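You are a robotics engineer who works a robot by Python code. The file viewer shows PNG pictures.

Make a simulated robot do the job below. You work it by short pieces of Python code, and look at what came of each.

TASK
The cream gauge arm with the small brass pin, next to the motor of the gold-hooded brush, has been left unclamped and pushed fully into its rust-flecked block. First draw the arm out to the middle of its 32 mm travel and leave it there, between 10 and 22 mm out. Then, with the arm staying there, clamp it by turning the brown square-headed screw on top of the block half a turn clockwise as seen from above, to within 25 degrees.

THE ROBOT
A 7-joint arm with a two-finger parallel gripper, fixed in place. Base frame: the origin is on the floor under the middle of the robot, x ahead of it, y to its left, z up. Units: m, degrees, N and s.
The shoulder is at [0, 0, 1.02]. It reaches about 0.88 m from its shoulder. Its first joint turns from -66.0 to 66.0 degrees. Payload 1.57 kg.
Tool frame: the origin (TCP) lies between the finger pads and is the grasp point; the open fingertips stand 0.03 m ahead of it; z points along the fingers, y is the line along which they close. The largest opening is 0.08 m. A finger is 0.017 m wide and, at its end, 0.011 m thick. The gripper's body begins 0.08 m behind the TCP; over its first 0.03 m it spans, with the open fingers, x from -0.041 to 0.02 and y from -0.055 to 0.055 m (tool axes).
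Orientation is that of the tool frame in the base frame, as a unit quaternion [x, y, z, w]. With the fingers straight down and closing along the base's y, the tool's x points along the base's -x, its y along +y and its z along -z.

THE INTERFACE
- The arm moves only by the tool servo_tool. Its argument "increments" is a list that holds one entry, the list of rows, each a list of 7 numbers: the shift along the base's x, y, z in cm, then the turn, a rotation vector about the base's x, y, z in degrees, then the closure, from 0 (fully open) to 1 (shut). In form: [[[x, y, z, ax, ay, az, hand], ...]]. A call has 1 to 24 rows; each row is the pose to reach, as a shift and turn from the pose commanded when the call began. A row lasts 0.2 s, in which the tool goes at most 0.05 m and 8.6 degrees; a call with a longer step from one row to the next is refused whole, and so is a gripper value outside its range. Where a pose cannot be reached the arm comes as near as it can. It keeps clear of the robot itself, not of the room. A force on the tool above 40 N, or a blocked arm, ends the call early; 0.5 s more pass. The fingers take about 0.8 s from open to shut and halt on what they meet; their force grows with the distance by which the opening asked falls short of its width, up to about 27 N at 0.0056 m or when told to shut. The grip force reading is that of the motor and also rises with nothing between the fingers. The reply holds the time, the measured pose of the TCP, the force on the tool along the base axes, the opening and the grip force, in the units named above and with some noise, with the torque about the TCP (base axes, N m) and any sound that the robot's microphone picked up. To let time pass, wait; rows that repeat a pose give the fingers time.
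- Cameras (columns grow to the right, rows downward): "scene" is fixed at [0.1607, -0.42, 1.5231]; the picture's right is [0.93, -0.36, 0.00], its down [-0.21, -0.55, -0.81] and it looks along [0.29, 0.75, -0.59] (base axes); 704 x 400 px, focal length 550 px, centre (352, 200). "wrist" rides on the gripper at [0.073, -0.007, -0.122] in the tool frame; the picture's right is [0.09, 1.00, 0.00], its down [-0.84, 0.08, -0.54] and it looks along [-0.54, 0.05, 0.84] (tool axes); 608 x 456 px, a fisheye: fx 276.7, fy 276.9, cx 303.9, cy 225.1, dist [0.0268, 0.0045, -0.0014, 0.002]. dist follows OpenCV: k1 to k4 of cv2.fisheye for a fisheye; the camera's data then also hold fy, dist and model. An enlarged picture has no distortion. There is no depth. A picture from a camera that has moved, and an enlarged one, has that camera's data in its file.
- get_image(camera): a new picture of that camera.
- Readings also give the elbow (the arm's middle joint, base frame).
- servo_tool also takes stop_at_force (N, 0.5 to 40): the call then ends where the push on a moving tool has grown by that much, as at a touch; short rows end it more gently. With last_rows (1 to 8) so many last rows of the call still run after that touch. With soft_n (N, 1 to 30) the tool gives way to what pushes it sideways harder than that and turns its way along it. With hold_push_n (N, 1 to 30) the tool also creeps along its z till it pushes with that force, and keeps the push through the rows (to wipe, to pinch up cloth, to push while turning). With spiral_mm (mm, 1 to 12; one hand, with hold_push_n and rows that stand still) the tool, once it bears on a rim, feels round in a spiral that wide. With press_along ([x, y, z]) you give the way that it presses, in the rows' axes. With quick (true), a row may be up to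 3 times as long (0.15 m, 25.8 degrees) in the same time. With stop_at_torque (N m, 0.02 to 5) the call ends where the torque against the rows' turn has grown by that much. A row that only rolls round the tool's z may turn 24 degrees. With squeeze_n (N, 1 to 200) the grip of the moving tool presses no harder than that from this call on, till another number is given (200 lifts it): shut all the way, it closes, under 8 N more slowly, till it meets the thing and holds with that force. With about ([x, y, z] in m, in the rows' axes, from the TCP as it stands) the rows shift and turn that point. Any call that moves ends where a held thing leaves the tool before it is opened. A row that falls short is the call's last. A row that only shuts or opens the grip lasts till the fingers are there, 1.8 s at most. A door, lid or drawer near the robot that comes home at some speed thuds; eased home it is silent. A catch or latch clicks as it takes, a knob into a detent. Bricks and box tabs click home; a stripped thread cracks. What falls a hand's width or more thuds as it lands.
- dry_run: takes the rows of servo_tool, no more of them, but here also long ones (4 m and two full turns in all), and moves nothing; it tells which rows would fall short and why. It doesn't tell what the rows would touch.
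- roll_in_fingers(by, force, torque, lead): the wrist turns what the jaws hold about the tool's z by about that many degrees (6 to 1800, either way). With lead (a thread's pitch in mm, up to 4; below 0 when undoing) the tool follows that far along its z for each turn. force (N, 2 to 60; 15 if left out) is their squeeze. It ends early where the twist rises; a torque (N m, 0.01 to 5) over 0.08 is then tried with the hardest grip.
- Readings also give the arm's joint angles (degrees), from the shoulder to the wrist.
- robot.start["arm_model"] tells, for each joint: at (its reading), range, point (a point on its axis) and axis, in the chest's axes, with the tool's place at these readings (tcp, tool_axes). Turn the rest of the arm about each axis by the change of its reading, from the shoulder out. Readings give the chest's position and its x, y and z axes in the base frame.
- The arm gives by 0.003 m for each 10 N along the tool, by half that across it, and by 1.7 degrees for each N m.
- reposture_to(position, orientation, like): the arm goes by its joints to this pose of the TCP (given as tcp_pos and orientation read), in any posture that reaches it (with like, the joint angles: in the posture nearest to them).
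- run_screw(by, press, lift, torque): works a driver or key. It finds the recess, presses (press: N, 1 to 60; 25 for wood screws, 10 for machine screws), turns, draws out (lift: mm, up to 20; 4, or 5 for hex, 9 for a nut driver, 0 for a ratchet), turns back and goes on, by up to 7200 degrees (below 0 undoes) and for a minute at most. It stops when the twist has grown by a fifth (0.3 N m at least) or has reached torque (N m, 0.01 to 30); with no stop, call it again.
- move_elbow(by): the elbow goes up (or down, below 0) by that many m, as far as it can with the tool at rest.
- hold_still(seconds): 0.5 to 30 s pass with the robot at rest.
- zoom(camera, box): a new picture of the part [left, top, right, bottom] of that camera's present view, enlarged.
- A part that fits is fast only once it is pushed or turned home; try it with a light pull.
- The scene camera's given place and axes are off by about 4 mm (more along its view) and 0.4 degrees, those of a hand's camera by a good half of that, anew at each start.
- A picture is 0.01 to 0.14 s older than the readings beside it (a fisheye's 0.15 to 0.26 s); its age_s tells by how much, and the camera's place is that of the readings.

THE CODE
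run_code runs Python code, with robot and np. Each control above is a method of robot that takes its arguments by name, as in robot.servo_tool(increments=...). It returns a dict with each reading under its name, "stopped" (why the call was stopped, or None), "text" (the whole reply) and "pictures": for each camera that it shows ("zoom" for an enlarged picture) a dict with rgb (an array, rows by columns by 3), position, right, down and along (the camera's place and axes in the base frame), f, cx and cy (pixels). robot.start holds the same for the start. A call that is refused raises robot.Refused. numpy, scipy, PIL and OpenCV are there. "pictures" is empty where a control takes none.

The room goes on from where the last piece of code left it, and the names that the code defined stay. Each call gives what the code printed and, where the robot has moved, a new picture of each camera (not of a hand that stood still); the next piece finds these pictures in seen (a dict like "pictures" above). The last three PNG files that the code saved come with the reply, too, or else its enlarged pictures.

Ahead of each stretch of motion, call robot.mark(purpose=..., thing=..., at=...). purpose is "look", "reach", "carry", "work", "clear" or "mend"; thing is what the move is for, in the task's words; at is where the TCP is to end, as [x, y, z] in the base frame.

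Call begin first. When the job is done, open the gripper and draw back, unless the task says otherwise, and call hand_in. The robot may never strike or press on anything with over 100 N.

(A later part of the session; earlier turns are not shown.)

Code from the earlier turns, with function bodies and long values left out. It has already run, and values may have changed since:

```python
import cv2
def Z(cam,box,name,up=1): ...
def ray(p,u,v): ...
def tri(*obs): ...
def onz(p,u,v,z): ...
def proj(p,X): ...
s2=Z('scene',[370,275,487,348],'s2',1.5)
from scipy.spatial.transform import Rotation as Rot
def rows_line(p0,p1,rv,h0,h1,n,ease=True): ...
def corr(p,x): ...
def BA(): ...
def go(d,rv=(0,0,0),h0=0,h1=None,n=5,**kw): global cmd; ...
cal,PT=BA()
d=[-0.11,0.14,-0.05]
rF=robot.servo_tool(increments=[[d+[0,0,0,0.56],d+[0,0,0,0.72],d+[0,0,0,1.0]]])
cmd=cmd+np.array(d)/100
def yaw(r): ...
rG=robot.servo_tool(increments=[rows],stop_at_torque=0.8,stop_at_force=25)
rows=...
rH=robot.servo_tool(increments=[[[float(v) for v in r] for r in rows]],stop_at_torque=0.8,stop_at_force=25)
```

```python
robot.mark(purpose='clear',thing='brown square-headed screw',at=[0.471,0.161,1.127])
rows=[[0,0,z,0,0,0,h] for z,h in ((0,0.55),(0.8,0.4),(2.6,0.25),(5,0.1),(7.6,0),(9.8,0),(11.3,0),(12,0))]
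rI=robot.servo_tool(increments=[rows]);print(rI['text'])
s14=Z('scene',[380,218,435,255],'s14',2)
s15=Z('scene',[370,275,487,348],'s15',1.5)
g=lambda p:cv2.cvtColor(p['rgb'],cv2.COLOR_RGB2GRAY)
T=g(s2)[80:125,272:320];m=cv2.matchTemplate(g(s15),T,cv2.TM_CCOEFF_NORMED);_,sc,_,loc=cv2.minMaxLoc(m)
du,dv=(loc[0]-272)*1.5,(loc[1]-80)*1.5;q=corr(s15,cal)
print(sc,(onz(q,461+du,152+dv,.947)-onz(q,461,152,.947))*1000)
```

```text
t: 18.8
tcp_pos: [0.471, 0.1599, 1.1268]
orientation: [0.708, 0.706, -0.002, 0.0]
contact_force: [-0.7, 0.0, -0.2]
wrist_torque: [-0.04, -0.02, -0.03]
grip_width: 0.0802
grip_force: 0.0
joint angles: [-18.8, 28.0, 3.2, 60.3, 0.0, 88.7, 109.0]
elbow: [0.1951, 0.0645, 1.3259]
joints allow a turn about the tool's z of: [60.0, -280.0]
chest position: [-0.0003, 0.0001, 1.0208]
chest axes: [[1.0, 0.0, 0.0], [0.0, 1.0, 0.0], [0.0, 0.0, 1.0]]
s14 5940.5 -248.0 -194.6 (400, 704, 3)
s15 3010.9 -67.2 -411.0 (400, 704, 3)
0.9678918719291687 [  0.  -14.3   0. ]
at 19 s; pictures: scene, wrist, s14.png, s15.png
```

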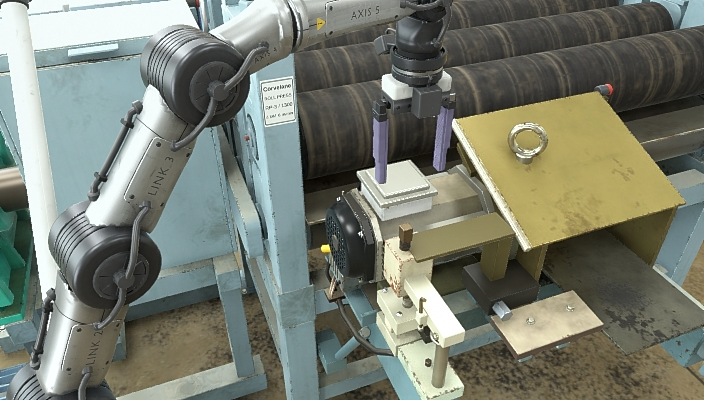

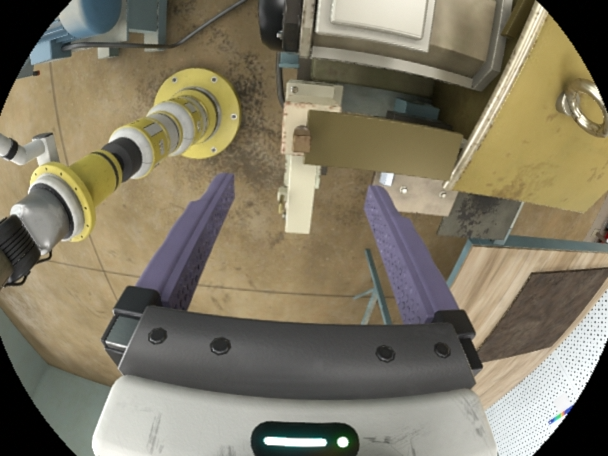

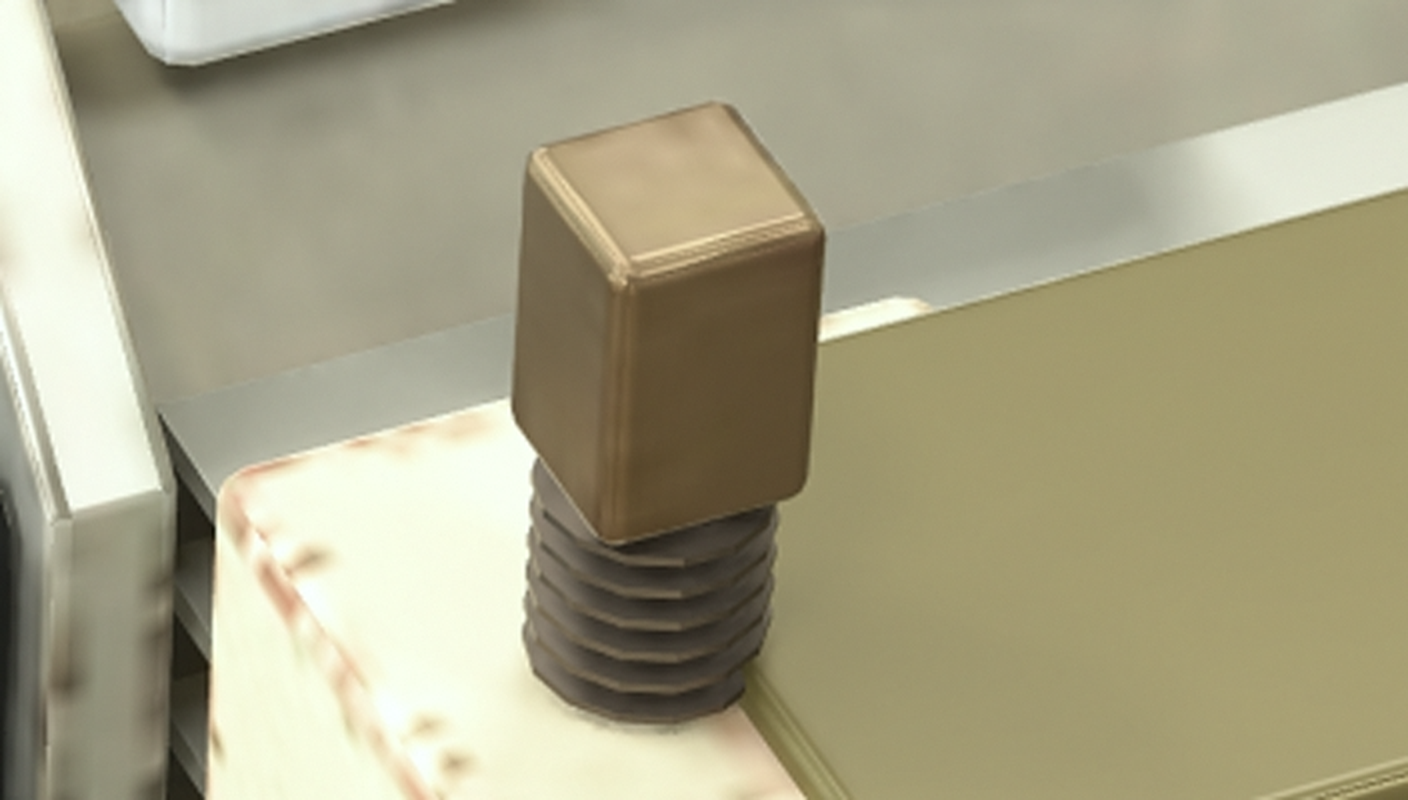

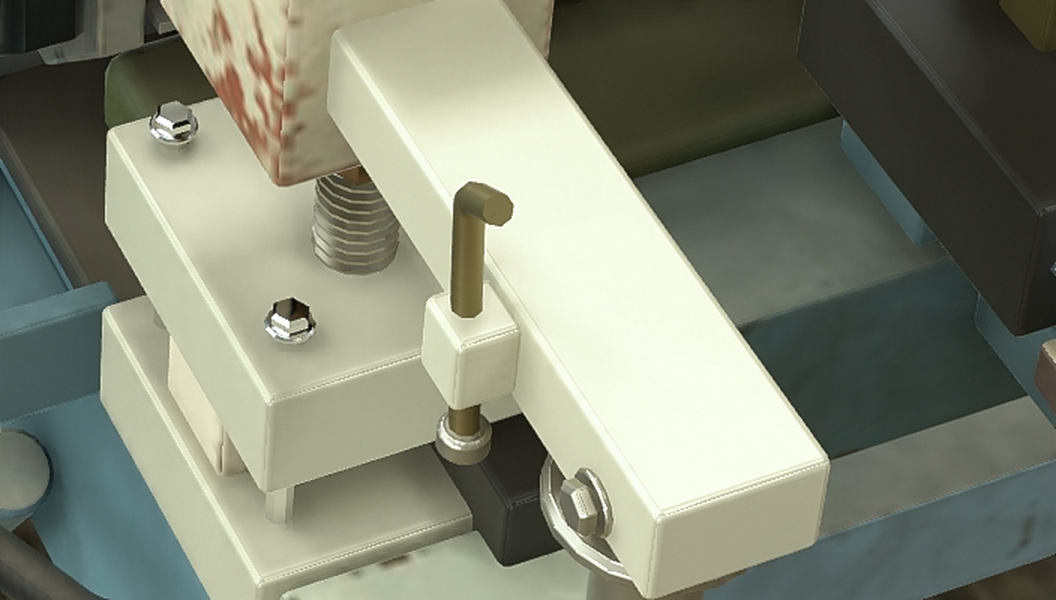

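Request:
hand_in()

```text
Handed in.
```

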